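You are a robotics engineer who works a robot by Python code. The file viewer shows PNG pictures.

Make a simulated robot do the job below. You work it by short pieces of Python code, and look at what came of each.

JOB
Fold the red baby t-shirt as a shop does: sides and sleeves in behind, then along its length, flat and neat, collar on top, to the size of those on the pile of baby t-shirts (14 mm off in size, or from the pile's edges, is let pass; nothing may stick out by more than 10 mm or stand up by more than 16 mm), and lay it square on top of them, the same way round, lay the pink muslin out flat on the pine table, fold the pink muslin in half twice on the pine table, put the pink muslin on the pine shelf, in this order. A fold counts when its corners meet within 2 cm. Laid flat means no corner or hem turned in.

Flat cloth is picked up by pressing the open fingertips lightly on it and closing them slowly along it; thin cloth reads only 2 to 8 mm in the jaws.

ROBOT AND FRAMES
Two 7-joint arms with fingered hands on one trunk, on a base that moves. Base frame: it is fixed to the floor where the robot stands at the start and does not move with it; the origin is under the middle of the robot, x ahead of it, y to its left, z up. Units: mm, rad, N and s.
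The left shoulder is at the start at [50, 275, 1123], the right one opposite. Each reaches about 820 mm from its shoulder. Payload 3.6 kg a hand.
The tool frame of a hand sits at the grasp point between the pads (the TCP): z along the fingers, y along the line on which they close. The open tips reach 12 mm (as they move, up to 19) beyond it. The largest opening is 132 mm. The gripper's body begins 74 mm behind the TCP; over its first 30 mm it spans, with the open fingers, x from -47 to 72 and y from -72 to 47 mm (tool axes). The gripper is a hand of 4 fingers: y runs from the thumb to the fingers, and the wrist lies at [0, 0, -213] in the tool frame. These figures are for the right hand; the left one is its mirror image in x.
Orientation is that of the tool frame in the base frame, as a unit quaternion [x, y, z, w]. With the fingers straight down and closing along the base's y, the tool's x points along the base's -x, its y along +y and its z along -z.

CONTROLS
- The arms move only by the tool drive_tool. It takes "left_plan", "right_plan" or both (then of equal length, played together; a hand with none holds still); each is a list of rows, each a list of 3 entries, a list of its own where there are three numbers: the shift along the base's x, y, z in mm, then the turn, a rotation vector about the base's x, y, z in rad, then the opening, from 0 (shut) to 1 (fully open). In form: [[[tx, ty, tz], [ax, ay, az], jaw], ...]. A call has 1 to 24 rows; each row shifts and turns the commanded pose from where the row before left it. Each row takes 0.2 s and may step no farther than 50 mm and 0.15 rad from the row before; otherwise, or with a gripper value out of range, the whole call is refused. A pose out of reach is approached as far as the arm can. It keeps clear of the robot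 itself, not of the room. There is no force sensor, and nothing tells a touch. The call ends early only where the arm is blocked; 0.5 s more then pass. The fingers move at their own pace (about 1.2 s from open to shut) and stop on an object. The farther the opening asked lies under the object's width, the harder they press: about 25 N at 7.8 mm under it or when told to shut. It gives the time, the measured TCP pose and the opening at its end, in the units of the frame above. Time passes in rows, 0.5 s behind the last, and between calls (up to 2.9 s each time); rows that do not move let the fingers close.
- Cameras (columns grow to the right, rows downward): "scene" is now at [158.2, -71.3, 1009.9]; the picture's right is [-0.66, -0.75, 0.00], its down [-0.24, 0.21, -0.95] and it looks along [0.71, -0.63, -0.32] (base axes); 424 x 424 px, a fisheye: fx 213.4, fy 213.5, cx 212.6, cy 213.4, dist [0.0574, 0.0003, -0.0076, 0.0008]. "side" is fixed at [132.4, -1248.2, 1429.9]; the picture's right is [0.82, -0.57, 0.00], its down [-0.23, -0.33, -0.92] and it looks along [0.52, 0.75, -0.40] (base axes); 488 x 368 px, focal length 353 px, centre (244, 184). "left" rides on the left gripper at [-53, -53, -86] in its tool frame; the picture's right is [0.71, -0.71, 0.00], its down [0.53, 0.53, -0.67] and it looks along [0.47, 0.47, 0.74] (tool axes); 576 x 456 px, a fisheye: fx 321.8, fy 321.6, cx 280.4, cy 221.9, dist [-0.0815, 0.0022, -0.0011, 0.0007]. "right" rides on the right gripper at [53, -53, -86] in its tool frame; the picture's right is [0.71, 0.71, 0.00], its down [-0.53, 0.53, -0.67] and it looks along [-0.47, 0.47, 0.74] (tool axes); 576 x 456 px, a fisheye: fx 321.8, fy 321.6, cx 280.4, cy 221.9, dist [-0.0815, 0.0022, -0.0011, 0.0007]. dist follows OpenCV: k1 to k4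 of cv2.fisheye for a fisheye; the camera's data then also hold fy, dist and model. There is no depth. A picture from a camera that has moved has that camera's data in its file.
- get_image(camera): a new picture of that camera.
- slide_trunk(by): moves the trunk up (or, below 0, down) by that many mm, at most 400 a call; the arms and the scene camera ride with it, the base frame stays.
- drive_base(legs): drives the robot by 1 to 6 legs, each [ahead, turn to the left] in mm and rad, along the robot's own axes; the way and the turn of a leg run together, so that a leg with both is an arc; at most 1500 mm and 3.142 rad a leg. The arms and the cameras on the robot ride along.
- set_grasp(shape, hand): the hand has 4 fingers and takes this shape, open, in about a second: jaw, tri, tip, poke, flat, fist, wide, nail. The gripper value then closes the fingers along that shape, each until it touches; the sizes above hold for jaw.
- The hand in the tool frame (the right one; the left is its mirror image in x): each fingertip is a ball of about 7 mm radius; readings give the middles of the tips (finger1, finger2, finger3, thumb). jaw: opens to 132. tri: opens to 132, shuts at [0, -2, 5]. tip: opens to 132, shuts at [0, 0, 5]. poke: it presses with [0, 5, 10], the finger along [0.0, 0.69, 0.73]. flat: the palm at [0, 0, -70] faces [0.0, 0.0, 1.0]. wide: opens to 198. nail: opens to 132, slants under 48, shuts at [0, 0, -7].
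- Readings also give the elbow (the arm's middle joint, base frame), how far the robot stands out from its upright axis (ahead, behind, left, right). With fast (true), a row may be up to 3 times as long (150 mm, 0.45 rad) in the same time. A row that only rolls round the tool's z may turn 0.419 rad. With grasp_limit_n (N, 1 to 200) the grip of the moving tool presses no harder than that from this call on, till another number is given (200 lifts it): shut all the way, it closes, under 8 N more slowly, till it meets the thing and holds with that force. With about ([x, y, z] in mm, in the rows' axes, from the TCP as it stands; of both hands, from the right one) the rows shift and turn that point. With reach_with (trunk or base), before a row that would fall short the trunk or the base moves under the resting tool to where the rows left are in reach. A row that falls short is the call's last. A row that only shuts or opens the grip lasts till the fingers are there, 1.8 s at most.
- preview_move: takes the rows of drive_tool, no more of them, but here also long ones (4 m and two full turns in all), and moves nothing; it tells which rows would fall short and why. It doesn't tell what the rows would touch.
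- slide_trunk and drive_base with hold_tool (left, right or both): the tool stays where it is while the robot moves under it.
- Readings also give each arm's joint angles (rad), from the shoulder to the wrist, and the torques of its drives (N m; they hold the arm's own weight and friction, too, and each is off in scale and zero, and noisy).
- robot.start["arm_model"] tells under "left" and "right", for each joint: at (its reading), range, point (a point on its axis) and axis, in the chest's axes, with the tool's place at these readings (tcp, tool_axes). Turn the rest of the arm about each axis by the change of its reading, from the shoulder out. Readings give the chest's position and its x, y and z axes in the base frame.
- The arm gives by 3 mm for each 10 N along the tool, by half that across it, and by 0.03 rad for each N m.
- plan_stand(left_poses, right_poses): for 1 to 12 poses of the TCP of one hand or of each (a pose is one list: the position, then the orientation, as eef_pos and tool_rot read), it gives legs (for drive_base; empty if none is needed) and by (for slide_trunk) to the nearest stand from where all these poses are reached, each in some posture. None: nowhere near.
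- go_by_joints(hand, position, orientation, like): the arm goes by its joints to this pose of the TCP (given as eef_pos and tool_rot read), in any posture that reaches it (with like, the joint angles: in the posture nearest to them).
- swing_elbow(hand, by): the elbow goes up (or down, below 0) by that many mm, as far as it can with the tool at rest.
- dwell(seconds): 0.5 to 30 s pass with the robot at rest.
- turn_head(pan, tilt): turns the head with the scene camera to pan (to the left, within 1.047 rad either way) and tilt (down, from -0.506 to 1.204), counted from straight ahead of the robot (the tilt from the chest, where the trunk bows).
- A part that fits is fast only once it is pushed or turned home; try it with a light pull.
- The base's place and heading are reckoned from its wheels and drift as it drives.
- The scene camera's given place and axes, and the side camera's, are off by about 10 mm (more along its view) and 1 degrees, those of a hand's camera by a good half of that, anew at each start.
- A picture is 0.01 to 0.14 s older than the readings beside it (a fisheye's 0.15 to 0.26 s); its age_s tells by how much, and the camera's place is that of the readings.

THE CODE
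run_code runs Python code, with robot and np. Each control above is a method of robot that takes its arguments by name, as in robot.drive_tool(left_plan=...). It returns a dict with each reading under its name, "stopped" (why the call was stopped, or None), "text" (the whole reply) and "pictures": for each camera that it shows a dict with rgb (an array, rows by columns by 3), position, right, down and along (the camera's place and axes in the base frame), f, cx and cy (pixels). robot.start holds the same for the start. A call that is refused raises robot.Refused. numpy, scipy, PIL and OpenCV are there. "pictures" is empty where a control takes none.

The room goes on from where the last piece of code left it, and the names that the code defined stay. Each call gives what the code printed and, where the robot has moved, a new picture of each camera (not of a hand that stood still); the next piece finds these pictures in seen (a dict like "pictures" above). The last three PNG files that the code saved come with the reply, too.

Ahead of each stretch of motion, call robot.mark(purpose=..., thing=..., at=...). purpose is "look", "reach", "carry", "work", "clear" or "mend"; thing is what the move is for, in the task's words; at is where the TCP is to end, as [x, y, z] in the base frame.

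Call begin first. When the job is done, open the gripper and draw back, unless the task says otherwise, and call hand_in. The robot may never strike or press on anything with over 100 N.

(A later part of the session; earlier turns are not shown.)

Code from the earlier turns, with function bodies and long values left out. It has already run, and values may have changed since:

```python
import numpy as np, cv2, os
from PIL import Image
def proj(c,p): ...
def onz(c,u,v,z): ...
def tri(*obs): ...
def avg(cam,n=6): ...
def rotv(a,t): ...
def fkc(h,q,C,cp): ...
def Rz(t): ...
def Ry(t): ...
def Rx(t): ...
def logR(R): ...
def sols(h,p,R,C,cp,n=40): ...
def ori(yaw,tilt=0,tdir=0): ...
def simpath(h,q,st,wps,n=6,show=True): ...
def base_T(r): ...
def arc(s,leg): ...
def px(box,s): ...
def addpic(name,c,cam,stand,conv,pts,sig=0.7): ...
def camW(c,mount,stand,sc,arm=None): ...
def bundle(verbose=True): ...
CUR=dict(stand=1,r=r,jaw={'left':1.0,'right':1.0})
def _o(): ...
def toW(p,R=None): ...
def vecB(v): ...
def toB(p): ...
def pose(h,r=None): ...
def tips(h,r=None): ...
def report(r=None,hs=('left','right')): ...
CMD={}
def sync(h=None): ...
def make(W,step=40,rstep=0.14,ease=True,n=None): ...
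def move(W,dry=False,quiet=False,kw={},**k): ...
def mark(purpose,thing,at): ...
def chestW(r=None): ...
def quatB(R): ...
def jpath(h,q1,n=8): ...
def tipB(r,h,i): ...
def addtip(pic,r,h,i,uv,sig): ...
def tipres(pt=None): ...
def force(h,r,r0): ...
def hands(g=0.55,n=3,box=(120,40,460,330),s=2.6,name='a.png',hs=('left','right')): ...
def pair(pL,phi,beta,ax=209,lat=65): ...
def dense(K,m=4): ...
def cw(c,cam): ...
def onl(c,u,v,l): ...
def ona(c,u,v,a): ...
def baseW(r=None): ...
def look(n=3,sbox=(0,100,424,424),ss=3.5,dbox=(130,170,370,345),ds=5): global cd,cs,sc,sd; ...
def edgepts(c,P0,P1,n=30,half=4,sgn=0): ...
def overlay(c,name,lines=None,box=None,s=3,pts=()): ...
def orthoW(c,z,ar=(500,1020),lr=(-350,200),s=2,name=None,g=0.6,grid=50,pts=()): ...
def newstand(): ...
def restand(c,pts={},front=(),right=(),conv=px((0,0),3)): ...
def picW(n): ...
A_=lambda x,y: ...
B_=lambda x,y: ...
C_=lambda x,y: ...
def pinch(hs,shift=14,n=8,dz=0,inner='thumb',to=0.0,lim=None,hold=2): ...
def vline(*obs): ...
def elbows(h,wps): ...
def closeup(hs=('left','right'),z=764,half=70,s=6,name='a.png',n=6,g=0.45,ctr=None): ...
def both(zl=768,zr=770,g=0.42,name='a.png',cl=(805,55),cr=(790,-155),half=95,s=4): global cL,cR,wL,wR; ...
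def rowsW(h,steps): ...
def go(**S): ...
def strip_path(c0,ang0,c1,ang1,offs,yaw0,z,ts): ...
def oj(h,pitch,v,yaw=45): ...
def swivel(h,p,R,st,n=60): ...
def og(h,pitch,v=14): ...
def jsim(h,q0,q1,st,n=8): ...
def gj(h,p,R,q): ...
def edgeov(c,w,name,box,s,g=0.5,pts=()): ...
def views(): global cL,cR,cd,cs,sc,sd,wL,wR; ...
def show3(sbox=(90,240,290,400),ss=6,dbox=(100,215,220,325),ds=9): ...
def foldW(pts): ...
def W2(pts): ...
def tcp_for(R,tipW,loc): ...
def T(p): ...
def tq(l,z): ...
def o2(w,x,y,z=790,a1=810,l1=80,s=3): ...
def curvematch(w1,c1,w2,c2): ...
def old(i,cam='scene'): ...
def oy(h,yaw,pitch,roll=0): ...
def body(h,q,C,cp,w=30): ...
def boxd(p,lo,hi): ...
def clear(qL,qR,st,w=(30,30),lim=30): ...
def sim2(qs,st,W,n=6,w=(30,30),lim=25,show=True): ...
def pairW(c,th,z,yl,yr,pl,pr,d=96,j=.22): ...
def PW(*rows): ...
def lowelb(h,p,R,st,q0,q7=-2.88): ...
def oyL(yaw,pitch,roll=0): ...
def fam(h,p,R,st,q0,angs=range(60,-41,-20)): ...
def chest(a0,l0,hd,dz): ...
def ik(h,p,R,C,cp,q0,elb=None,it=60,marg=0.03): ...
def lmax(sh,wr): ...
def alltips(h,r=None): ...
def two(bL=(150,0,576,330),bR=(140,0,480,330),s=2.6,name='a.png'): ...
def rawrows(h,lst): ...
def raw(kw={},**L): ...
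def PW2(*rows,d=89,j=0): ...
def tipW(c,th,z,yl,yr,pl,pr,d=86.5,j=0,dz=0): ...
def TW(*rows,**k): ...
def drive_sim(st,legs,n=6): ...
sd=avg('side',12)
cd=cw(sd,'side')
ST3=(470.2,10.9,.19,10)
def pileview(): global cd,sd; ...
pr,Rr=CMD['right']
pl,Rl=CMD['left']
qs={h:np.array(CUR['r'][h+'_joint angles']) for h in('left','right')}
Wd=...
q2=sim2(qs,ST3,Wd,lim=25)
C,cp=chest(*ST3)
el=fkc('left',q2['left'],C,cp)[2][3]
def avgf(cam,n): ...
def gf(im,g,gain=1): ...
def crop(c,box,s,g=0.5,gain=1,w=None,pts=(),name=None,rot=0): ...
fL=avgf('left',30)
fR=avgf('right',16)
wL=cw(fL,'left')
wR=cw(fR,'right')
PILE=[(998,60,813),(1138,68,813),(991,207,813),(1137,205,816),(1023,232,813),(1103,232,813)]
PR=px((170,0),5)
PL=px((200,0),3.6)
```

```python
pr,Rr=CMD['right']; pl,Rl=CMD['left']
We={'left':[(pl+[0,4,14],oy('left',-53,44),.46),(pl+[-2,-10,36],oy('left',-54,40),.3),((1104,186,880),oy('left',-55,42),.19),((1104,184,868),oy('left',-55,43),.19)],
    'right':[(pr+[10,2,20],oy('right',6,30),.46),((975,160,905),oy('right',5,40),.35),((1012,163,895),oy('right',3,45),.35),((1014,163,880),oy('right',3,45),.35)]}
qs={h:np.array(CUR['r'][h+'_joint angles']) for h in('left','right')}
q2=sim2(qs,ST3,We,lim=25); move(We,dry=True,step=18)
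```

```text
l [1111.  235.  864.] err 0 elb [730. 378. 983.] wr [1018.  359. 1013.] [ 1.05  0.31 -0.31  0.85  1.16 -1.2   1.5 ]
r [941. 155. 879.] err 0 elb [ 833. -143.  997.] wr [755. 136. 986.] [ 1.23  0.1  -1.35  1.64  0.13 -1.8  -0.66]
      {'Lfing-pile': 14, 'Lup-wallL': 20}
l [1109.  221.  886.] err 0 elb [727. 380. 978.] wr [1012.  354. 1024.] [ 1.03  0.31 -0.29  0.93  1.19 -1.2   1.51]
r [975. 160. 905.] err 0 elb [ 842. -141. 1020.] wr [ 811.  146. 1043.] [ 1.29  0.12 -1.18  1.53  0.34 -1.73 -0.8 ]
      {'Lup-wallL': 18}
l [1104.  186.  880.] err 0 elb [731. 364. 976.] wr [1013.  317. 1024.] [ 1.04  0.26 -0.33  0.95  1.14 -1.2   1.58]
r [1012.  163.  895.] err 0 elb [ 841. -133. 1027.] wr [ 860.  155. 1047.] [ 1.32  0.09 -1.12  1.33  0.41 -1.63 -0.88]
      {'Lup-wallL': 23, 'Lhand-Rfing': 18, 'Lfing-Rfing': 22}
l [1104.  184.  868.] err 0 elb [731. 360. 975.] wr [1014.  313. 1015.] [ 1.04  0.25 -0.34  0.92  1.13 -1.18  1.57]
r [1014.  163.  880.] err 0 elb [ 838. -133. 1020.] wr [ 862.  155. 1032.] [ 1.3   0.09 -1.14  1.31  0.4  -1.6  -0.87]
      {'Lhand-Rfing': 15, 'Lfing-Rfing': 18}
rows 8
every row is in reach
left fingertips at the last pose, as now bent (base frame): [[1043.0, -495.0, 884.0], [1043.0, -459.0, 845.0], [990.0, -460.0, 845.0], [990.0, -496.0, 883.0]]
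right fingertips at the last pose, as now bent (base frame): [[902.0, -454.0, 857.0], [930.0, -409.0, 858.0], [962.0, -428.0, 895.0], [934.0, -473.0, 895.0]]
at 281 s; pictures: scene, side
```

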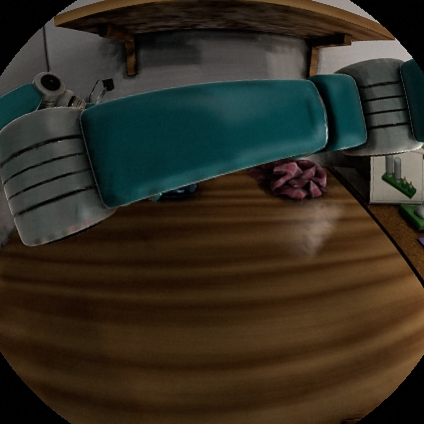

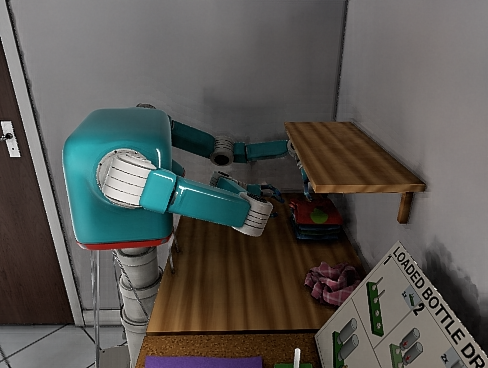

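```python
_make=make
def make(W,jstep=True,**k):
    rows,path=_make(W,**k)
    if jstep:
        for h,w in W.items():
            js=[CUR['jaw'][h]]
            for x in w:
                if x[2] is not None and abs(x[2]-js[-1])>1e-6: js.append(x[2])
            n=0
            for i,row in enumerate(rows[h]):
                while n<len(js)-1 and abs(row[2]-js[n])>1e-4 and (n==0 or (row[2]-js[n])*(js[n]-js[n-1])>0 or (i and abs(prev-js[n])<abs(js[n]-js[n-1])*0.5 and (row[2]-prev)*(js[n]-js[n-1])<0)): n+=1
                prev=row[2]; row[2]=float(js[n]); path[h][i]=path[h][i][:2]+(js[n],)
            rows[h][-1][2]=float(js[-1]); path[h][-1]=path[h][-1][:2]+(js[-1],)
    return rows,path
We={'left':[(pl+[1,2,14],oy('left',-53,45),.46),(pl+[-1,-14,32],oy('left',-54,43),.19),((1104,186,879),oy('left',-55,43),.19),((1104,184,870),oy('left',-55,43),.19)],
    'right':[(pr+[10,2,20],oy('right',6,30),.35),((975,160,905),oy('right',5,40),.35),((1012,163,897),oy('right',3,45),.35),((1014,163,886),oy('right',3,45),.35)]}
print([[round(x[2],2) for x in v] for v in make(We,step=16)[0].values()])
q2=sim2(qs,ST3,{'left':We['left']},lim=-9)
mark('reach','red baby t-shirt',(1014,163,858))
r=move(We,step=16); r0=r; print(r['stands out'],np.round(alltips('left')),np.round(alltips('right')))
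def pv():
    global fL,fR,wL,wR,sd,cd
    avg('left',3); fL=avgf('left',14); fR=avgf('right',10); wL=cw(fL,'left'); wR=cw(fR,'right'); sd=avg('side',10); cd=cw(sd,'side')
    crop(fL,(120,0,576,380),2.8,0.5,2,name='a.png'); crop(fR,(120,0,500,330),3.4,0.5,1.6,name='c.png'); edgeov(sd,cd,'b.png',(265,180,355,250),14,0.5)
pv()
```

```text
[[0.46, 0.19, 0.19, 0.19, 0.19, 0.19, 0.19, 0.19, 0.19], [0.35, 0.35, 0.35, 0.35, 0.35, 0.35, 0.35, 0.35, 0.35]]
l [1112.  233.  864.] err 0 elb [733. 376. 987.] wr [1020.  354. 1016.] [ 1.07  0.3  -0.32  0.84  1.15 -1.21  1.51]
      {}
l [1110.  217.  882.] err 0 elb [733. 374. 985.] wr [1017.  344. 1028.] [ 1.06  0.3  -0.31  0.9   1.16 -1.22  1.54]
      {}
l [1104.  186.  879.] err 0 elb [732. 363. 979.] wr [1014.  315. 1026.] [ 1.05  0.26 -0.34  0.94  1.13 -1.2   1.59]
      {}
l [1104.  184.  870.] err 0 elb [731. 361. 976.] wr [1014.  313. 1017.] [ 1.04  0.25 -0.34  0.93  1.13 -1.19  1.57]
      {}
t 283.4 stopped None
left tcp [1104.2  184.2  869.7] z [ 0.42 -0.59 -0.69] y [ 0.3   0.8  -0.51] w 24.6 elb [733. 361. 975.] q [ 1.06  0.24 -0.35  0.94  1.11 -1.19  1.59]
    tips [[0.6, 18.0, 5.1], [-0.1, -18.8, 5.5]] tq [14.43  2.65  2.37  3.45  0.28  0.33  0.01]
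right tcp [1013.4  163.8  886.6] z [ 0.7   0.04 -0.71] y [-0.54  0.68 -0.49] w 46.5 elb [ 844. -134. 1023.] q [ 1.31  0.11 -1.13  1.34  0.41 -1.62 -0.86]
    tips [[-0.4, 28.0, 4.9], [-0.2, -29.7, 5.0]] tq [13.13  1.75  5.78  1.54 -0.48  0.17 -0.04]
[700.0, 260.0, 370.0, 350.0] [[1123.  181.  876.]
 [1111.  196.  857.]
 [1090.  181.  858.]
 [1101.  166.  876.]] [[1003.  142.  869.]
 [1002.  183.  870.]
 [1030.  185.  898.]
 [1033.  144.  898.]]
at 283 s; pictures: scene, right, left, side, a.png, c.png, b.png
```

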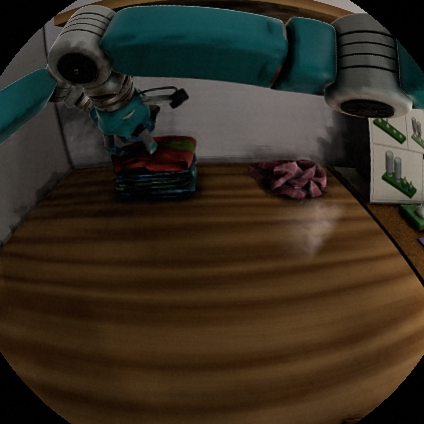

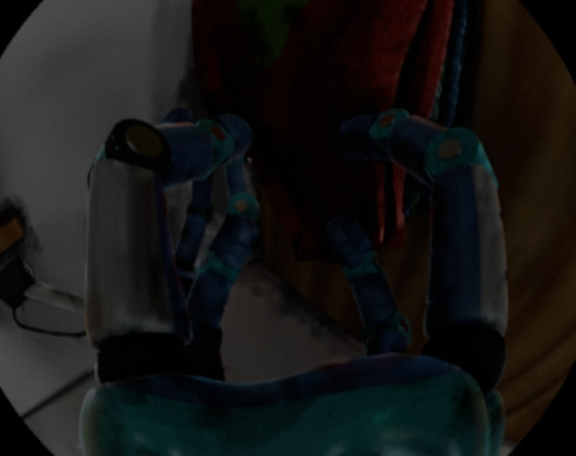

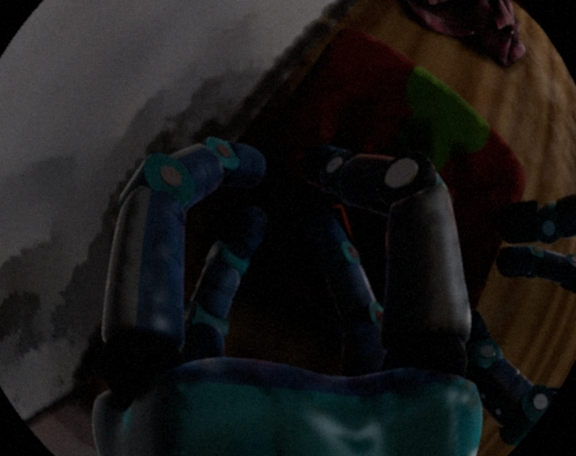

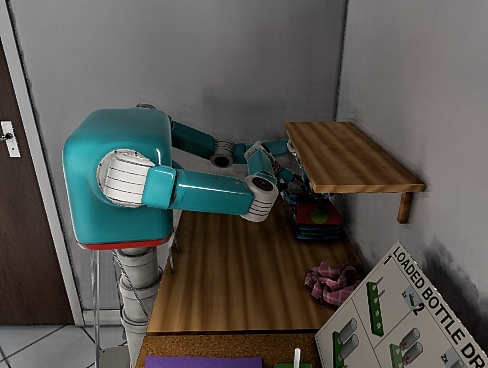

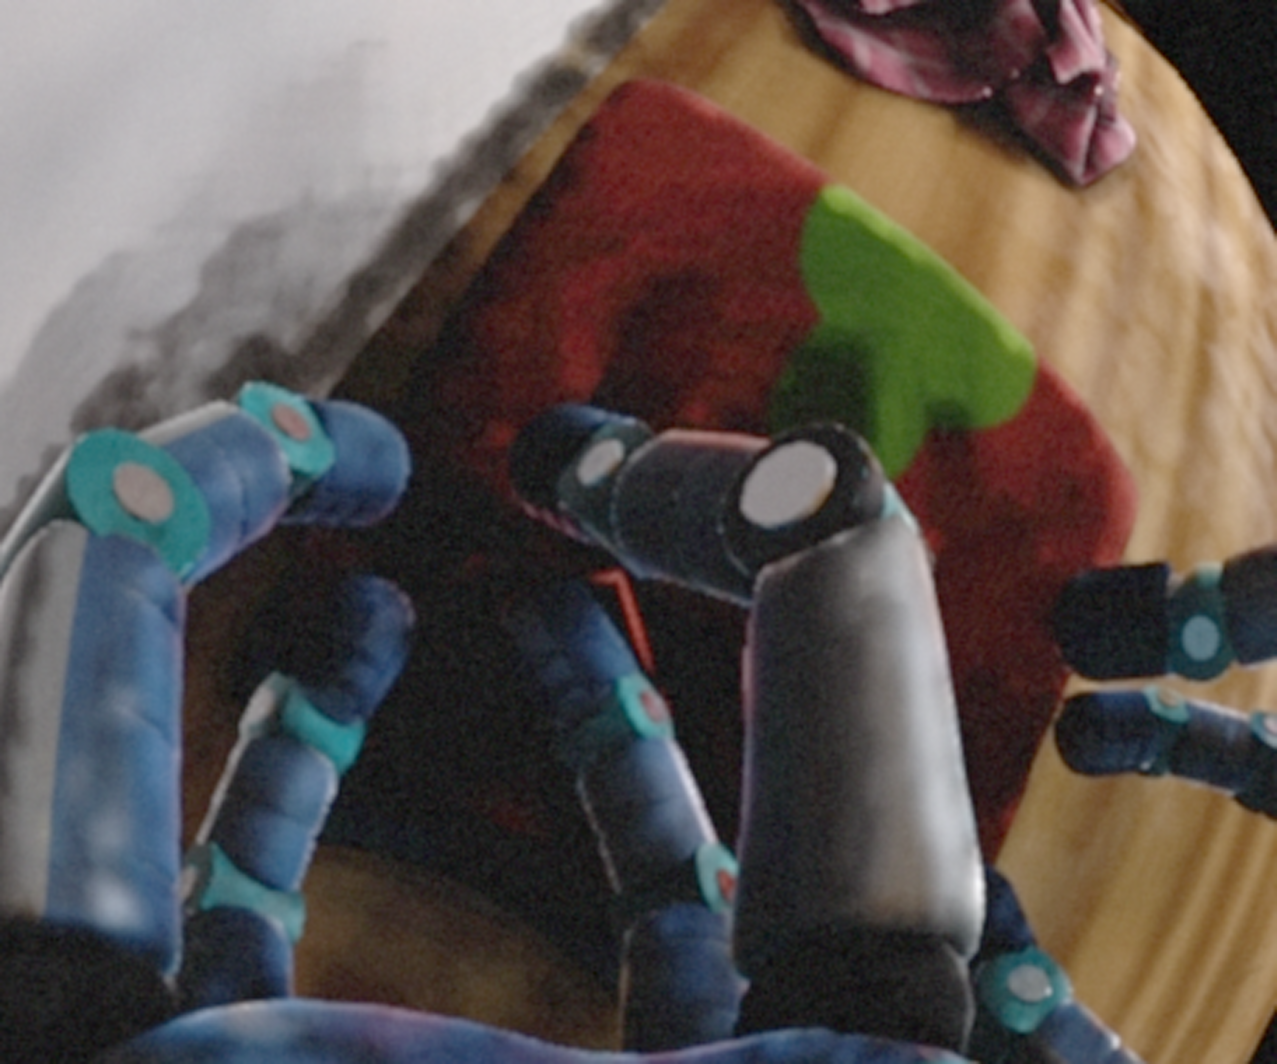

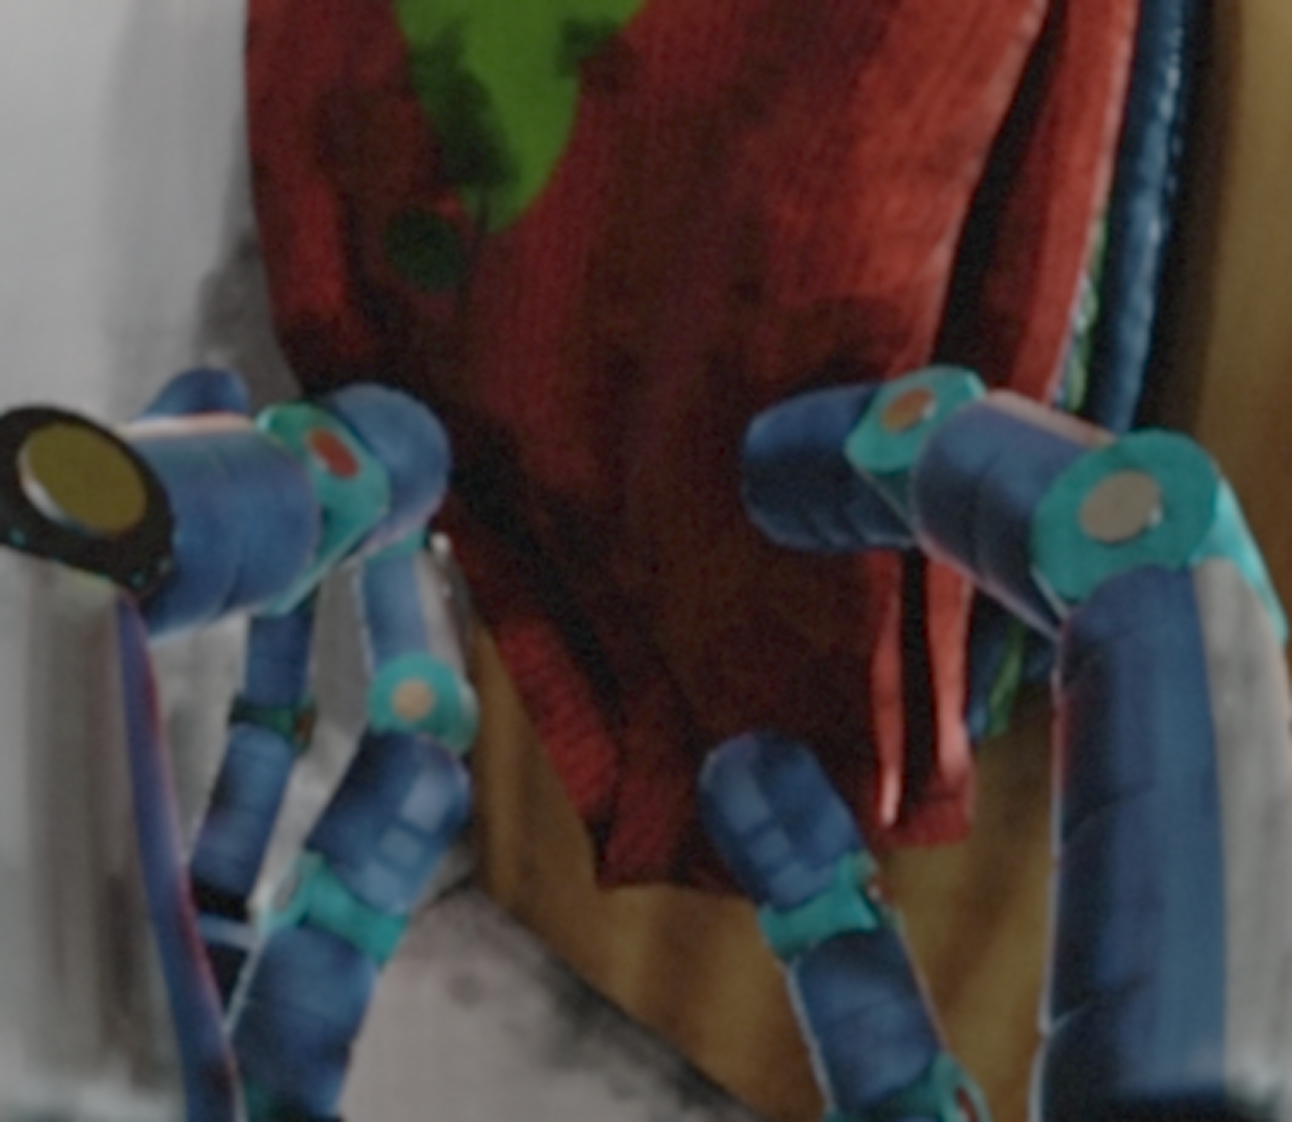

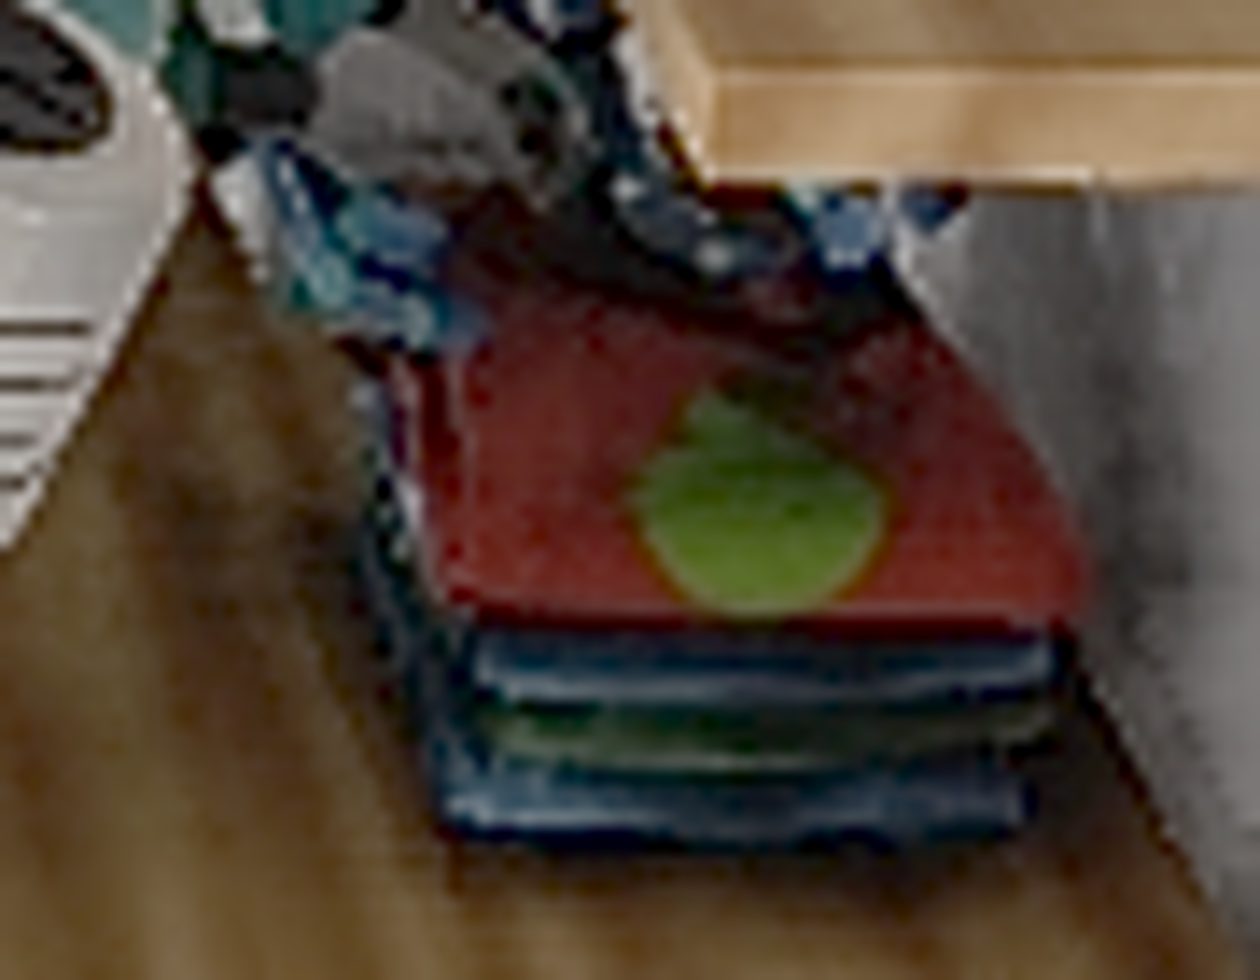

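```python
fS=avgf('scene',12); cs=cw(fS,'scene'); im0=crop(fS,(95,115,215,205),8,0.5,1.8)
mark('work','red baby t-shirt',(1018,163,856))
r=move({'left':[((1108,184,864),None,None),((1109,183,852),None,None)],'right':[((1018,163,876),None,None),((1018,163,857),None,None)]},step=7,quiet=True)
for h in('left','right'): print(h,pose(h)[0].round(1),force(h,r,r0).round(1))
avg('scene',3); fS=avgf('scene',12); im1=crop(fS,(95,115,215,205),8,0.5,1.8); Image.fromarray(np.hstack([im0,im1])).save('d.png')
fR=avgf('right',10); crop(fR,(120,0,500,330),3.4,0.5,1.6,name='c.png')
```

```text
left [1109.4  183.5  851.8] [-0.2  1.1  0.7]
right [1017.   163.2  857.9] [-0.1 -0.7  2.1]
at 286 s; pictures: scene, right, left, side, d.png, c.png
```

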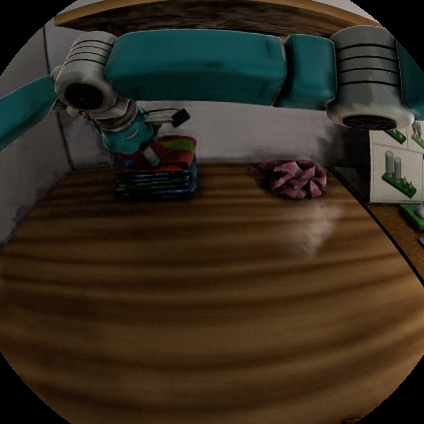

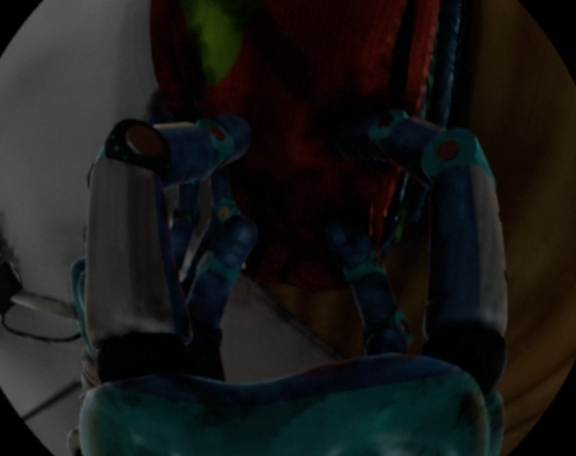

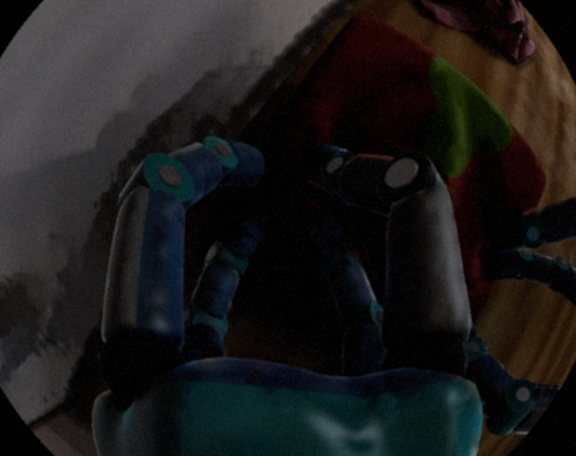

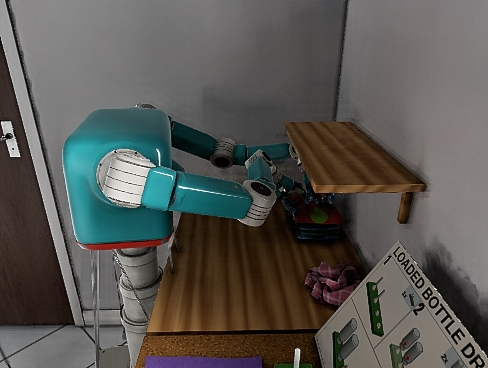

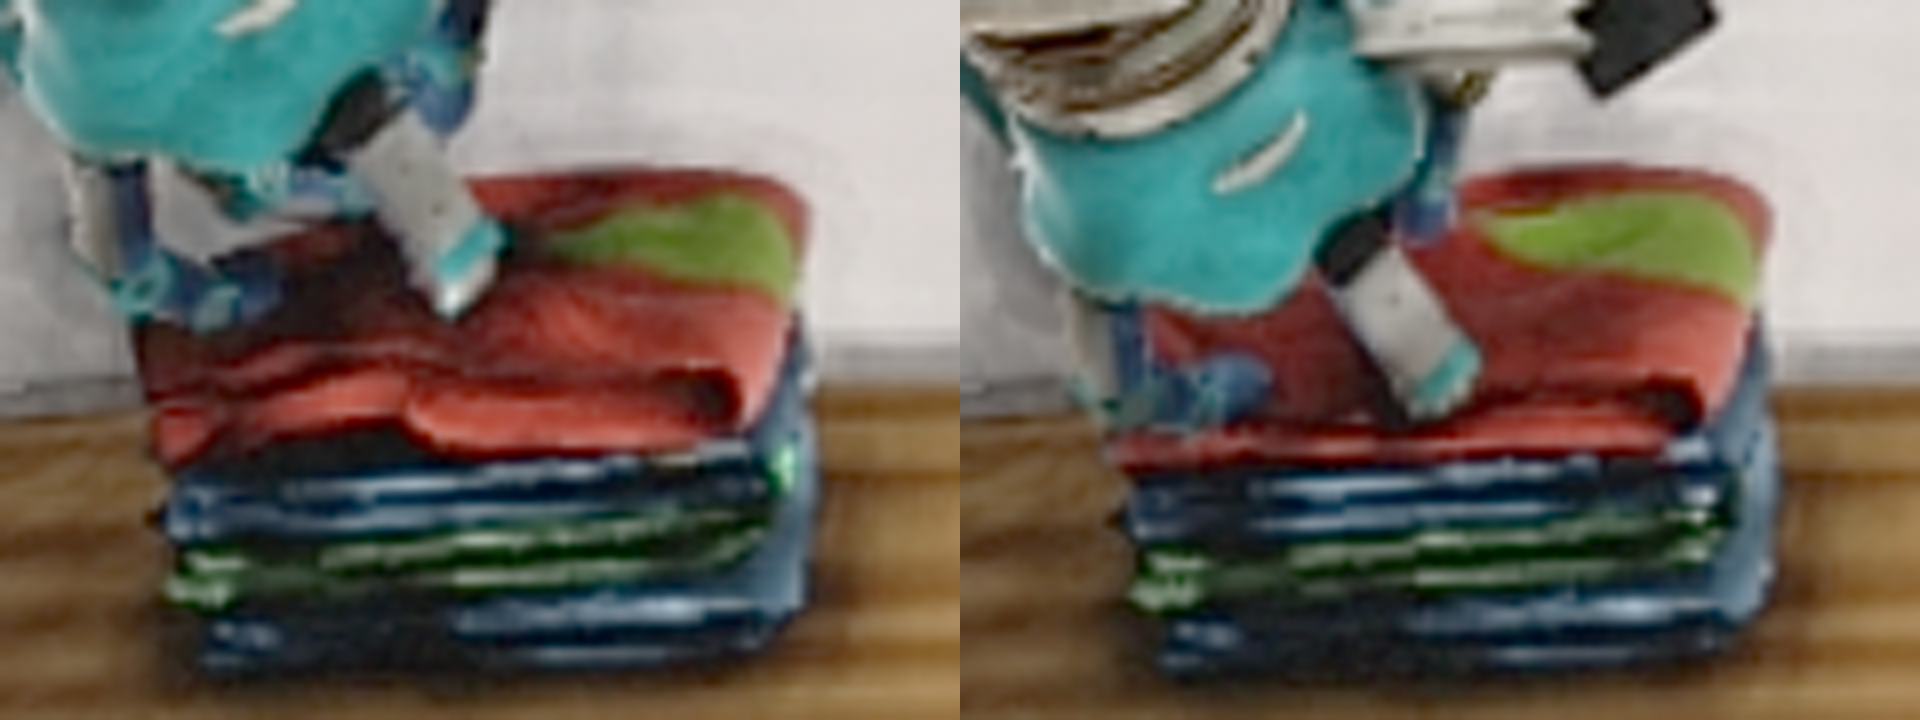

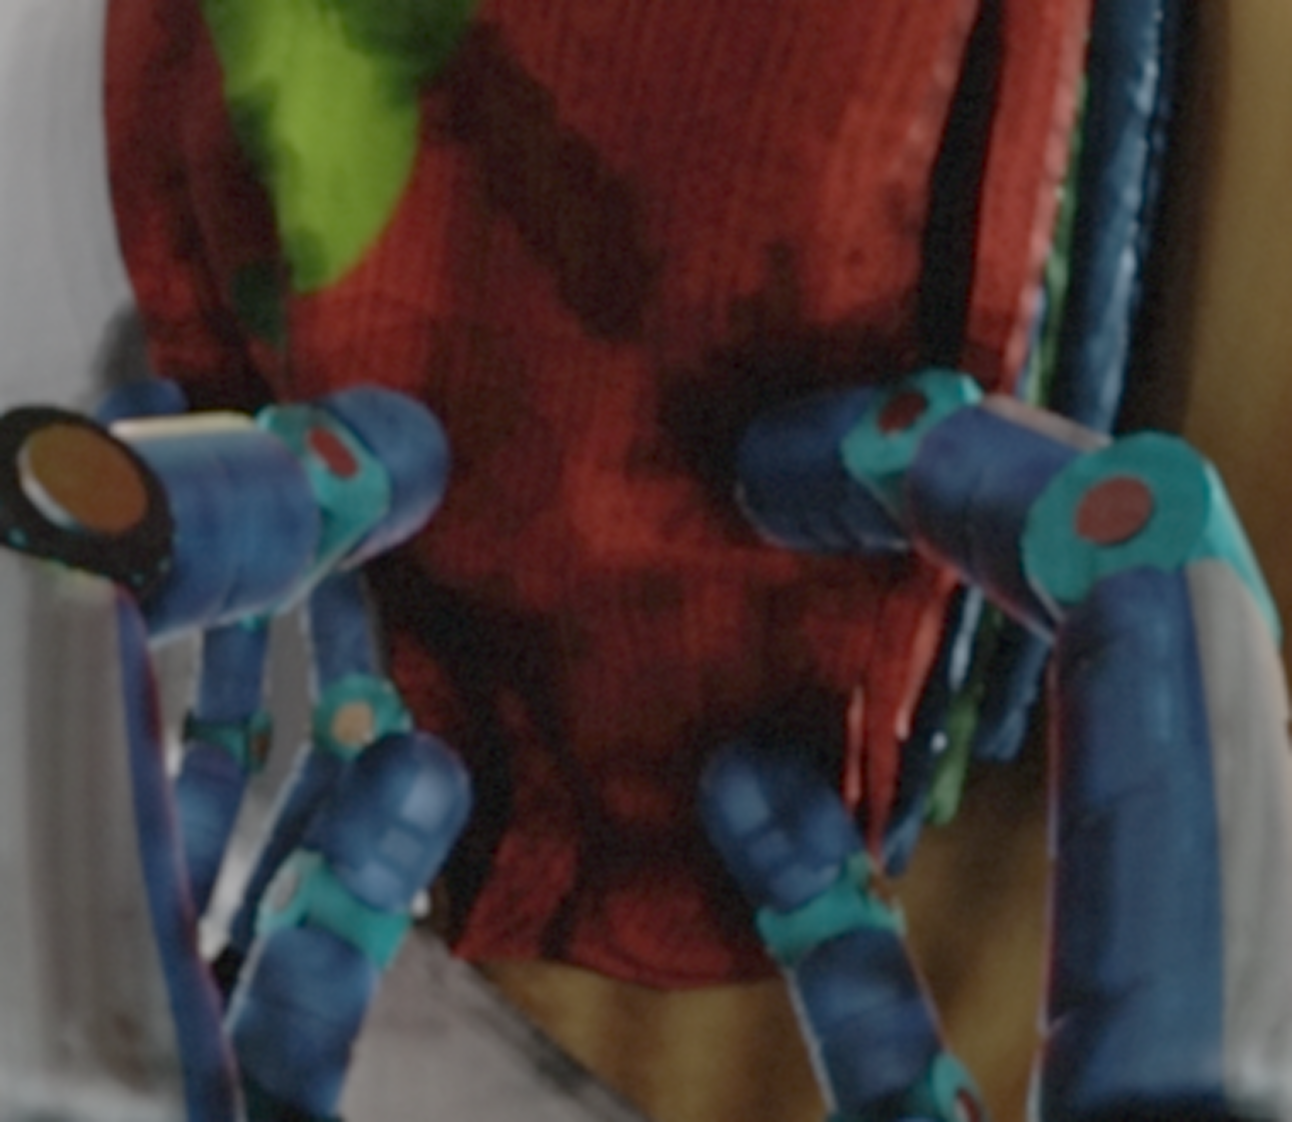

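```python
import time
report()
```

```text
t 285.1 stopped None
left tcp [1109.4  183.5  851.8] z [ 0.42 -0.59 -0.69] y [ 0.3   0.81 -0.51] w 25.2 elb [734. 354. 975.] q [ 1.06  0.22 -0.34  0.86  1.12 -1.15  1.53]
    tips [[0.5, 19.2, 4.5], [-0.1, -18.8, 5.5]] tq [14.45  1.88  1.94  3.26  0.25  0.09  0.06]
right tcp [1017.   163.2  857.9] z [ 0.7   0.04 -0.71] y [-0.54  0.68 -0.49] w 46.8 elb [ 839. -134. 1010.] q [ 1.28  0.1  -1.17  1.3   0.38 -1.56 -0.85]
    tips [[-0.4, 28.0, 4.9], [-0.2, -29.7, 5.0]] tq [12.52  1.11  5.1   0.87 -0.06 -0.04 -0.07]
at 286 s; pictures: none, as the robot has not moved
```

```python
pv()
print(alltips('left'),alltips('right'))
print(force('left',CUR['r'],r0),force('right',CUR['r'],r0))
print(PILE)
```

```text
[array([1128.1 ,  180.65,  857.74]), array([1116.61,  196.33,  838.65]), array([1094.94,  180.79,  838.95]), array([1106.08,  165.13,  857.66])] [array([1008.  ,  141.76,  839.41]), array([1005.5 ,  182.83,  840.83]), array([1033.73,  184.41,  869.16]), array([1036.59,  143.28,  869.08])]
[-0.15  1.12  0.67] [-0.14 -0.67  2.06]
[(998, 60, 813), (1138, 68, 813), (991, 207, 813), (1137, 205, 816), (1023, 232, 813), (1103, 232, 813)]
at 286 s; pictures: a.png, c.png, b.png
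```

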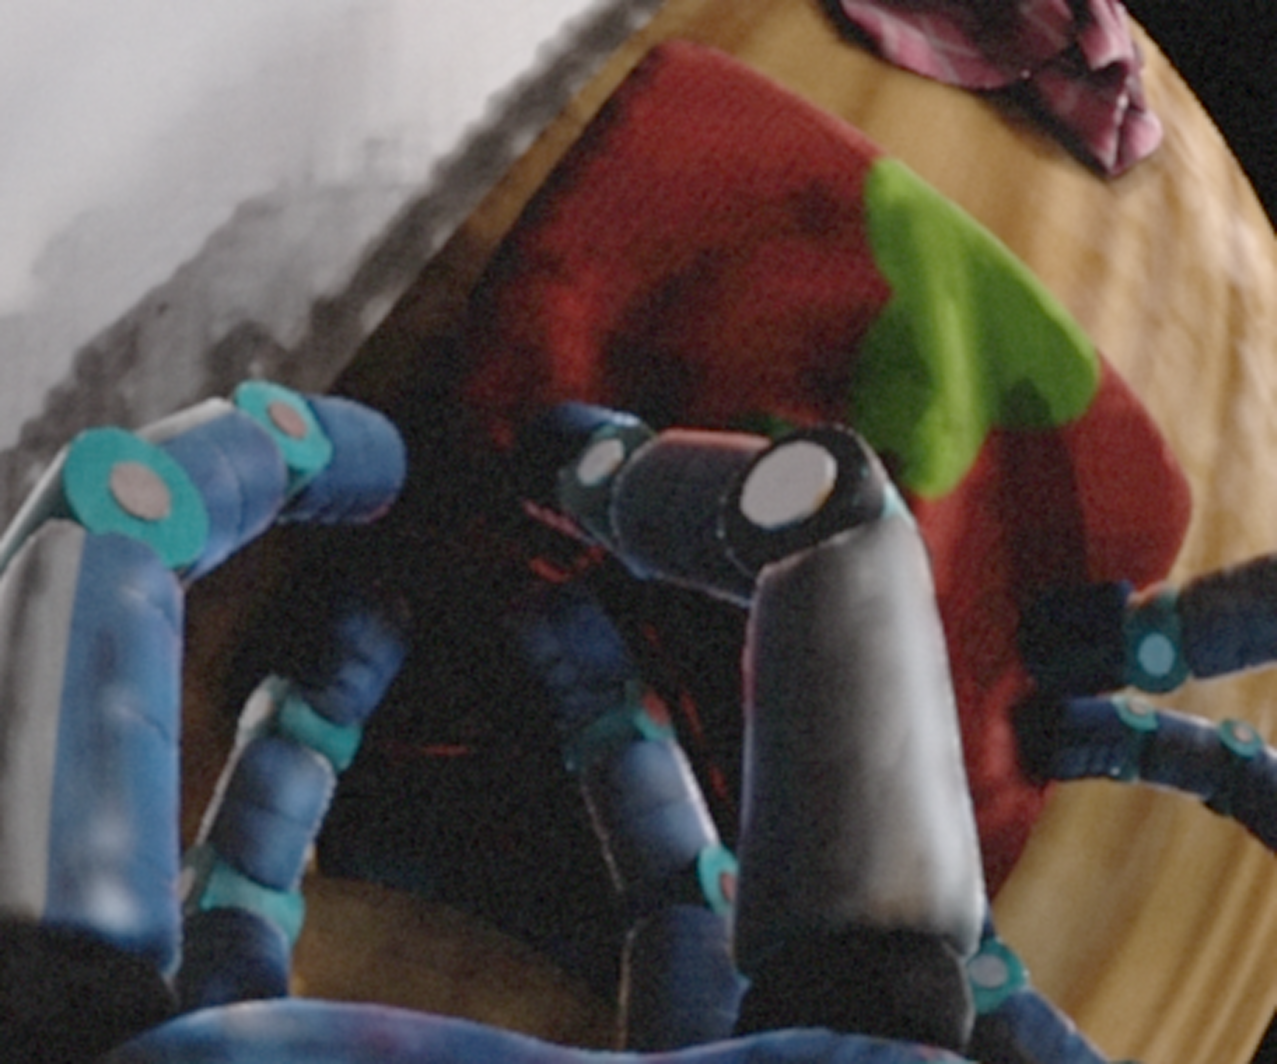

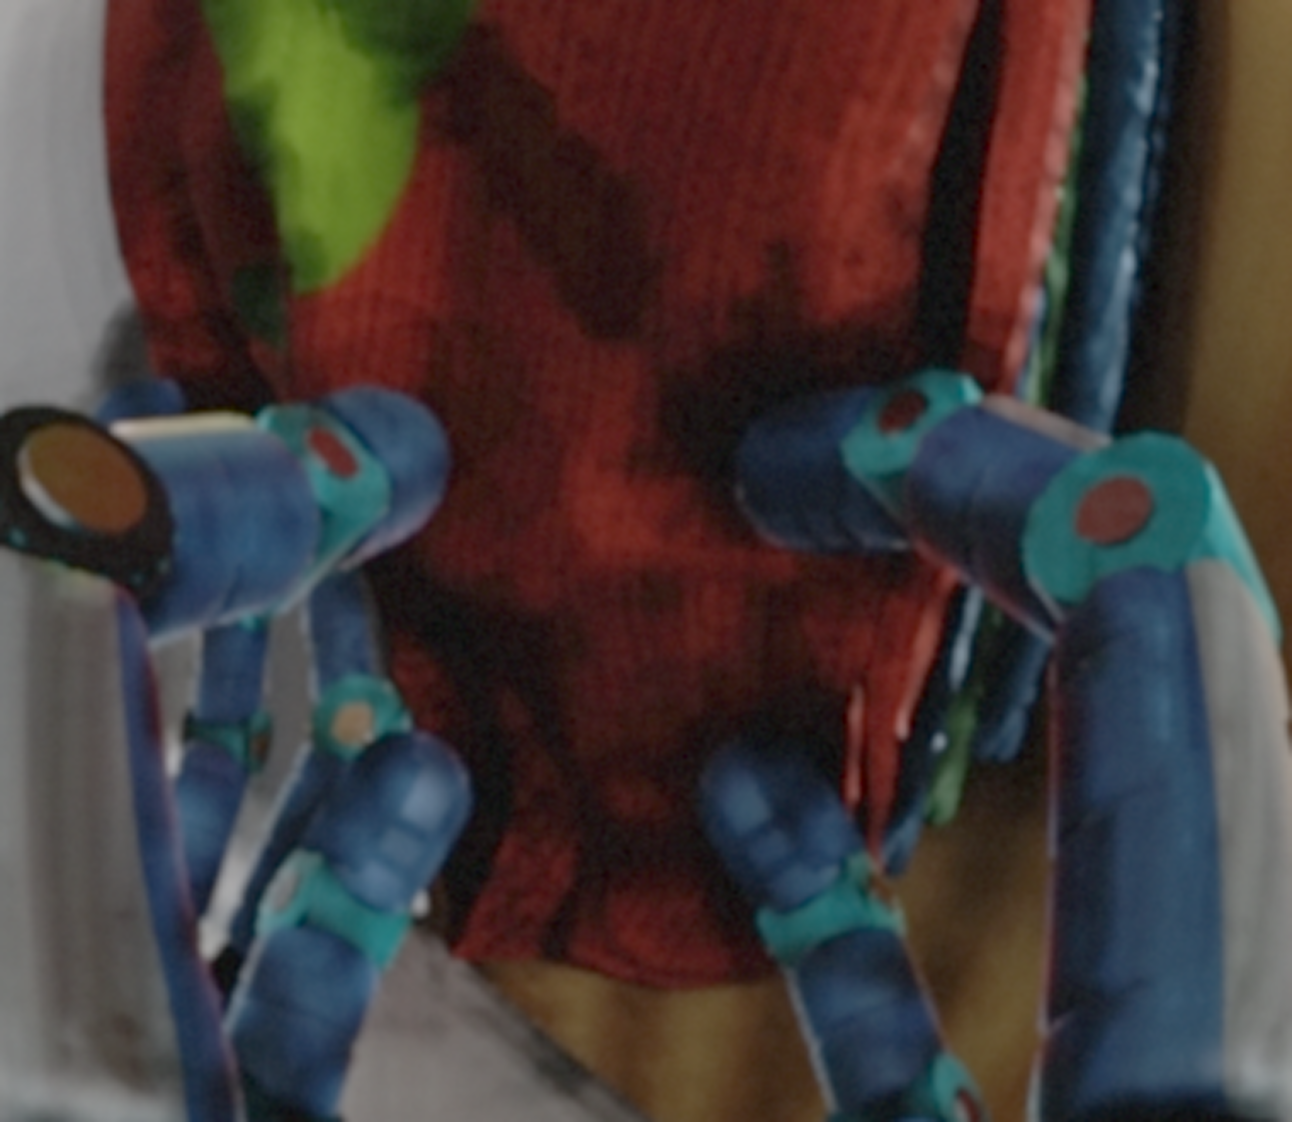

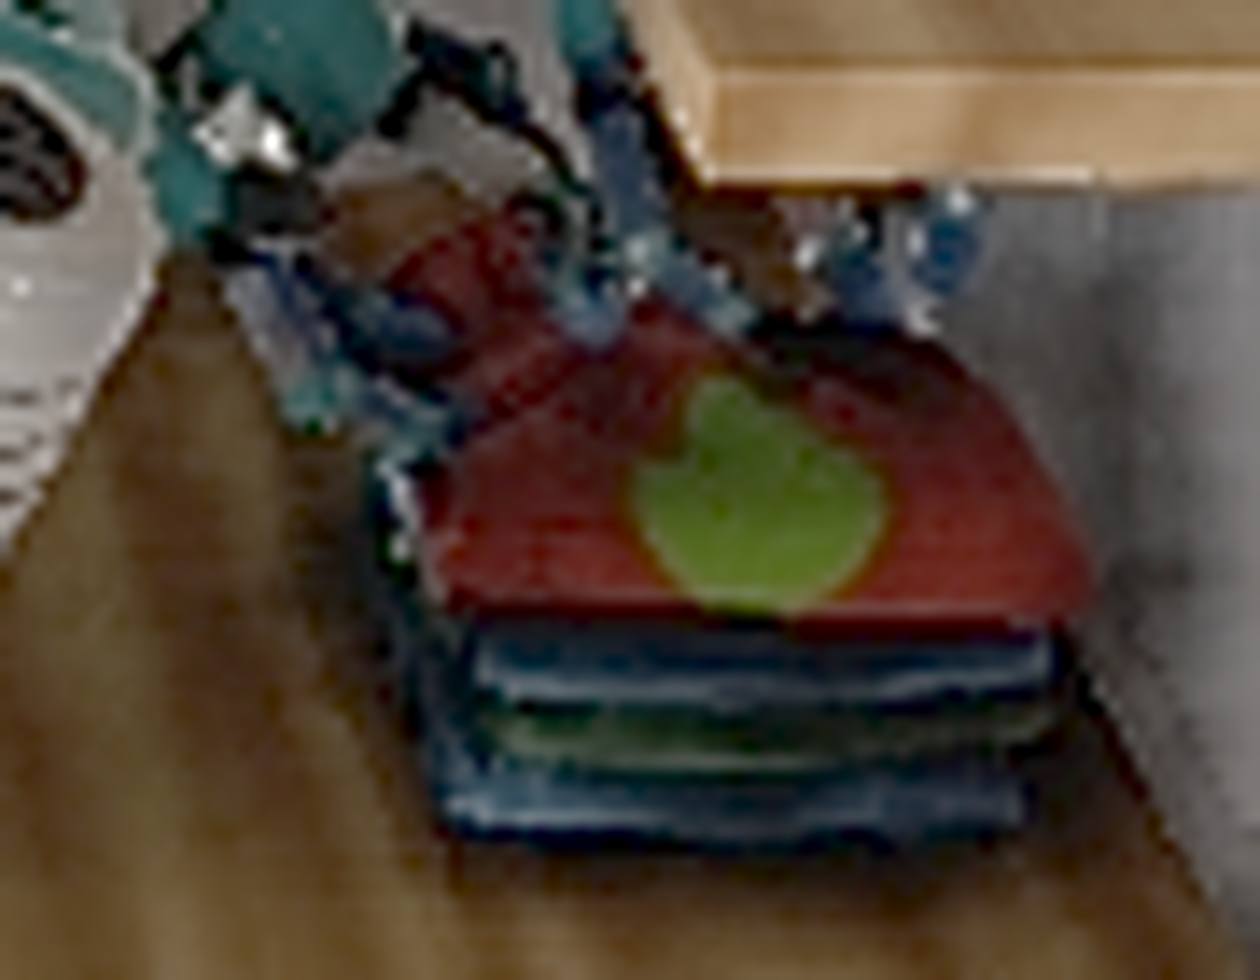

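```python
pl,Rl=CMD['left']; pr,Rr=CMD['right']; jl=CUR['jaw']['left']; jr=CUR['jaw']['right']
print(pl,pr,jl,jr)
mark('work','red baby t-shirt',pl+[9,0,-2.5])
raw(left=[(pl+[0,0,-2.5],Rl,jl),(pl+[3,0,-2.5],Rl,jl),(pl+[6,0,-2.5],Rl,jl),(pl+[9.5,0,-2.5],Rl,jl)],
    right=[(pr+[0,0,-.5],Rr,jr),(pr+[3,1,-.5],Rr,jr),(pr+[6,2,-.5],Rr,jr),(pr+[9,3,-.5],Rr,jr)])
print(force('left',CUR['r'],r0),force('right',CUR['r'],r0))
pv()
```

```text
[1109.  183.  852.] [1018.  163.  857.] 0.19 0.35
t 286.9 stopped None
left tcp [1118.5  183.7  850.1] z [ 0.42 -0.59 -0.69] y [ 0.3   0.8  -0.51] w 25.2 elb [742. 346. 987.] q [ 1.11  0.2  -0.33  0.75  1.13 -1.13  1.47]
    tips [[-0.6, 19.8, 5.6], [-0.1, -18.8, 5.5]] tq [14.12  2.35  1.73  2.75  0.11  0.44 -0.01]
right tcp [1024.5  166.1  856.7] z [ 0.7   0.04 -0.71] y [-0.54  0.68 -0.49] w 46.8 elb [ 838. -130. 1012.] q [ 1.28  0.09 -1.16  1.25  0.39 -1.53 -0.87]
    tips [[-0.4, 28.0, 4.9], [-0.2, -29.7, 5.0]] tq [12.58  1.61  5.1   0.61 -0.34  0.25 -0.02]
[-2.37  0.83  2.05] [-2.2  -1.67  2.73]
at 287 s; pictures: scene, right, left, side, a.png, c.png, b.png
```

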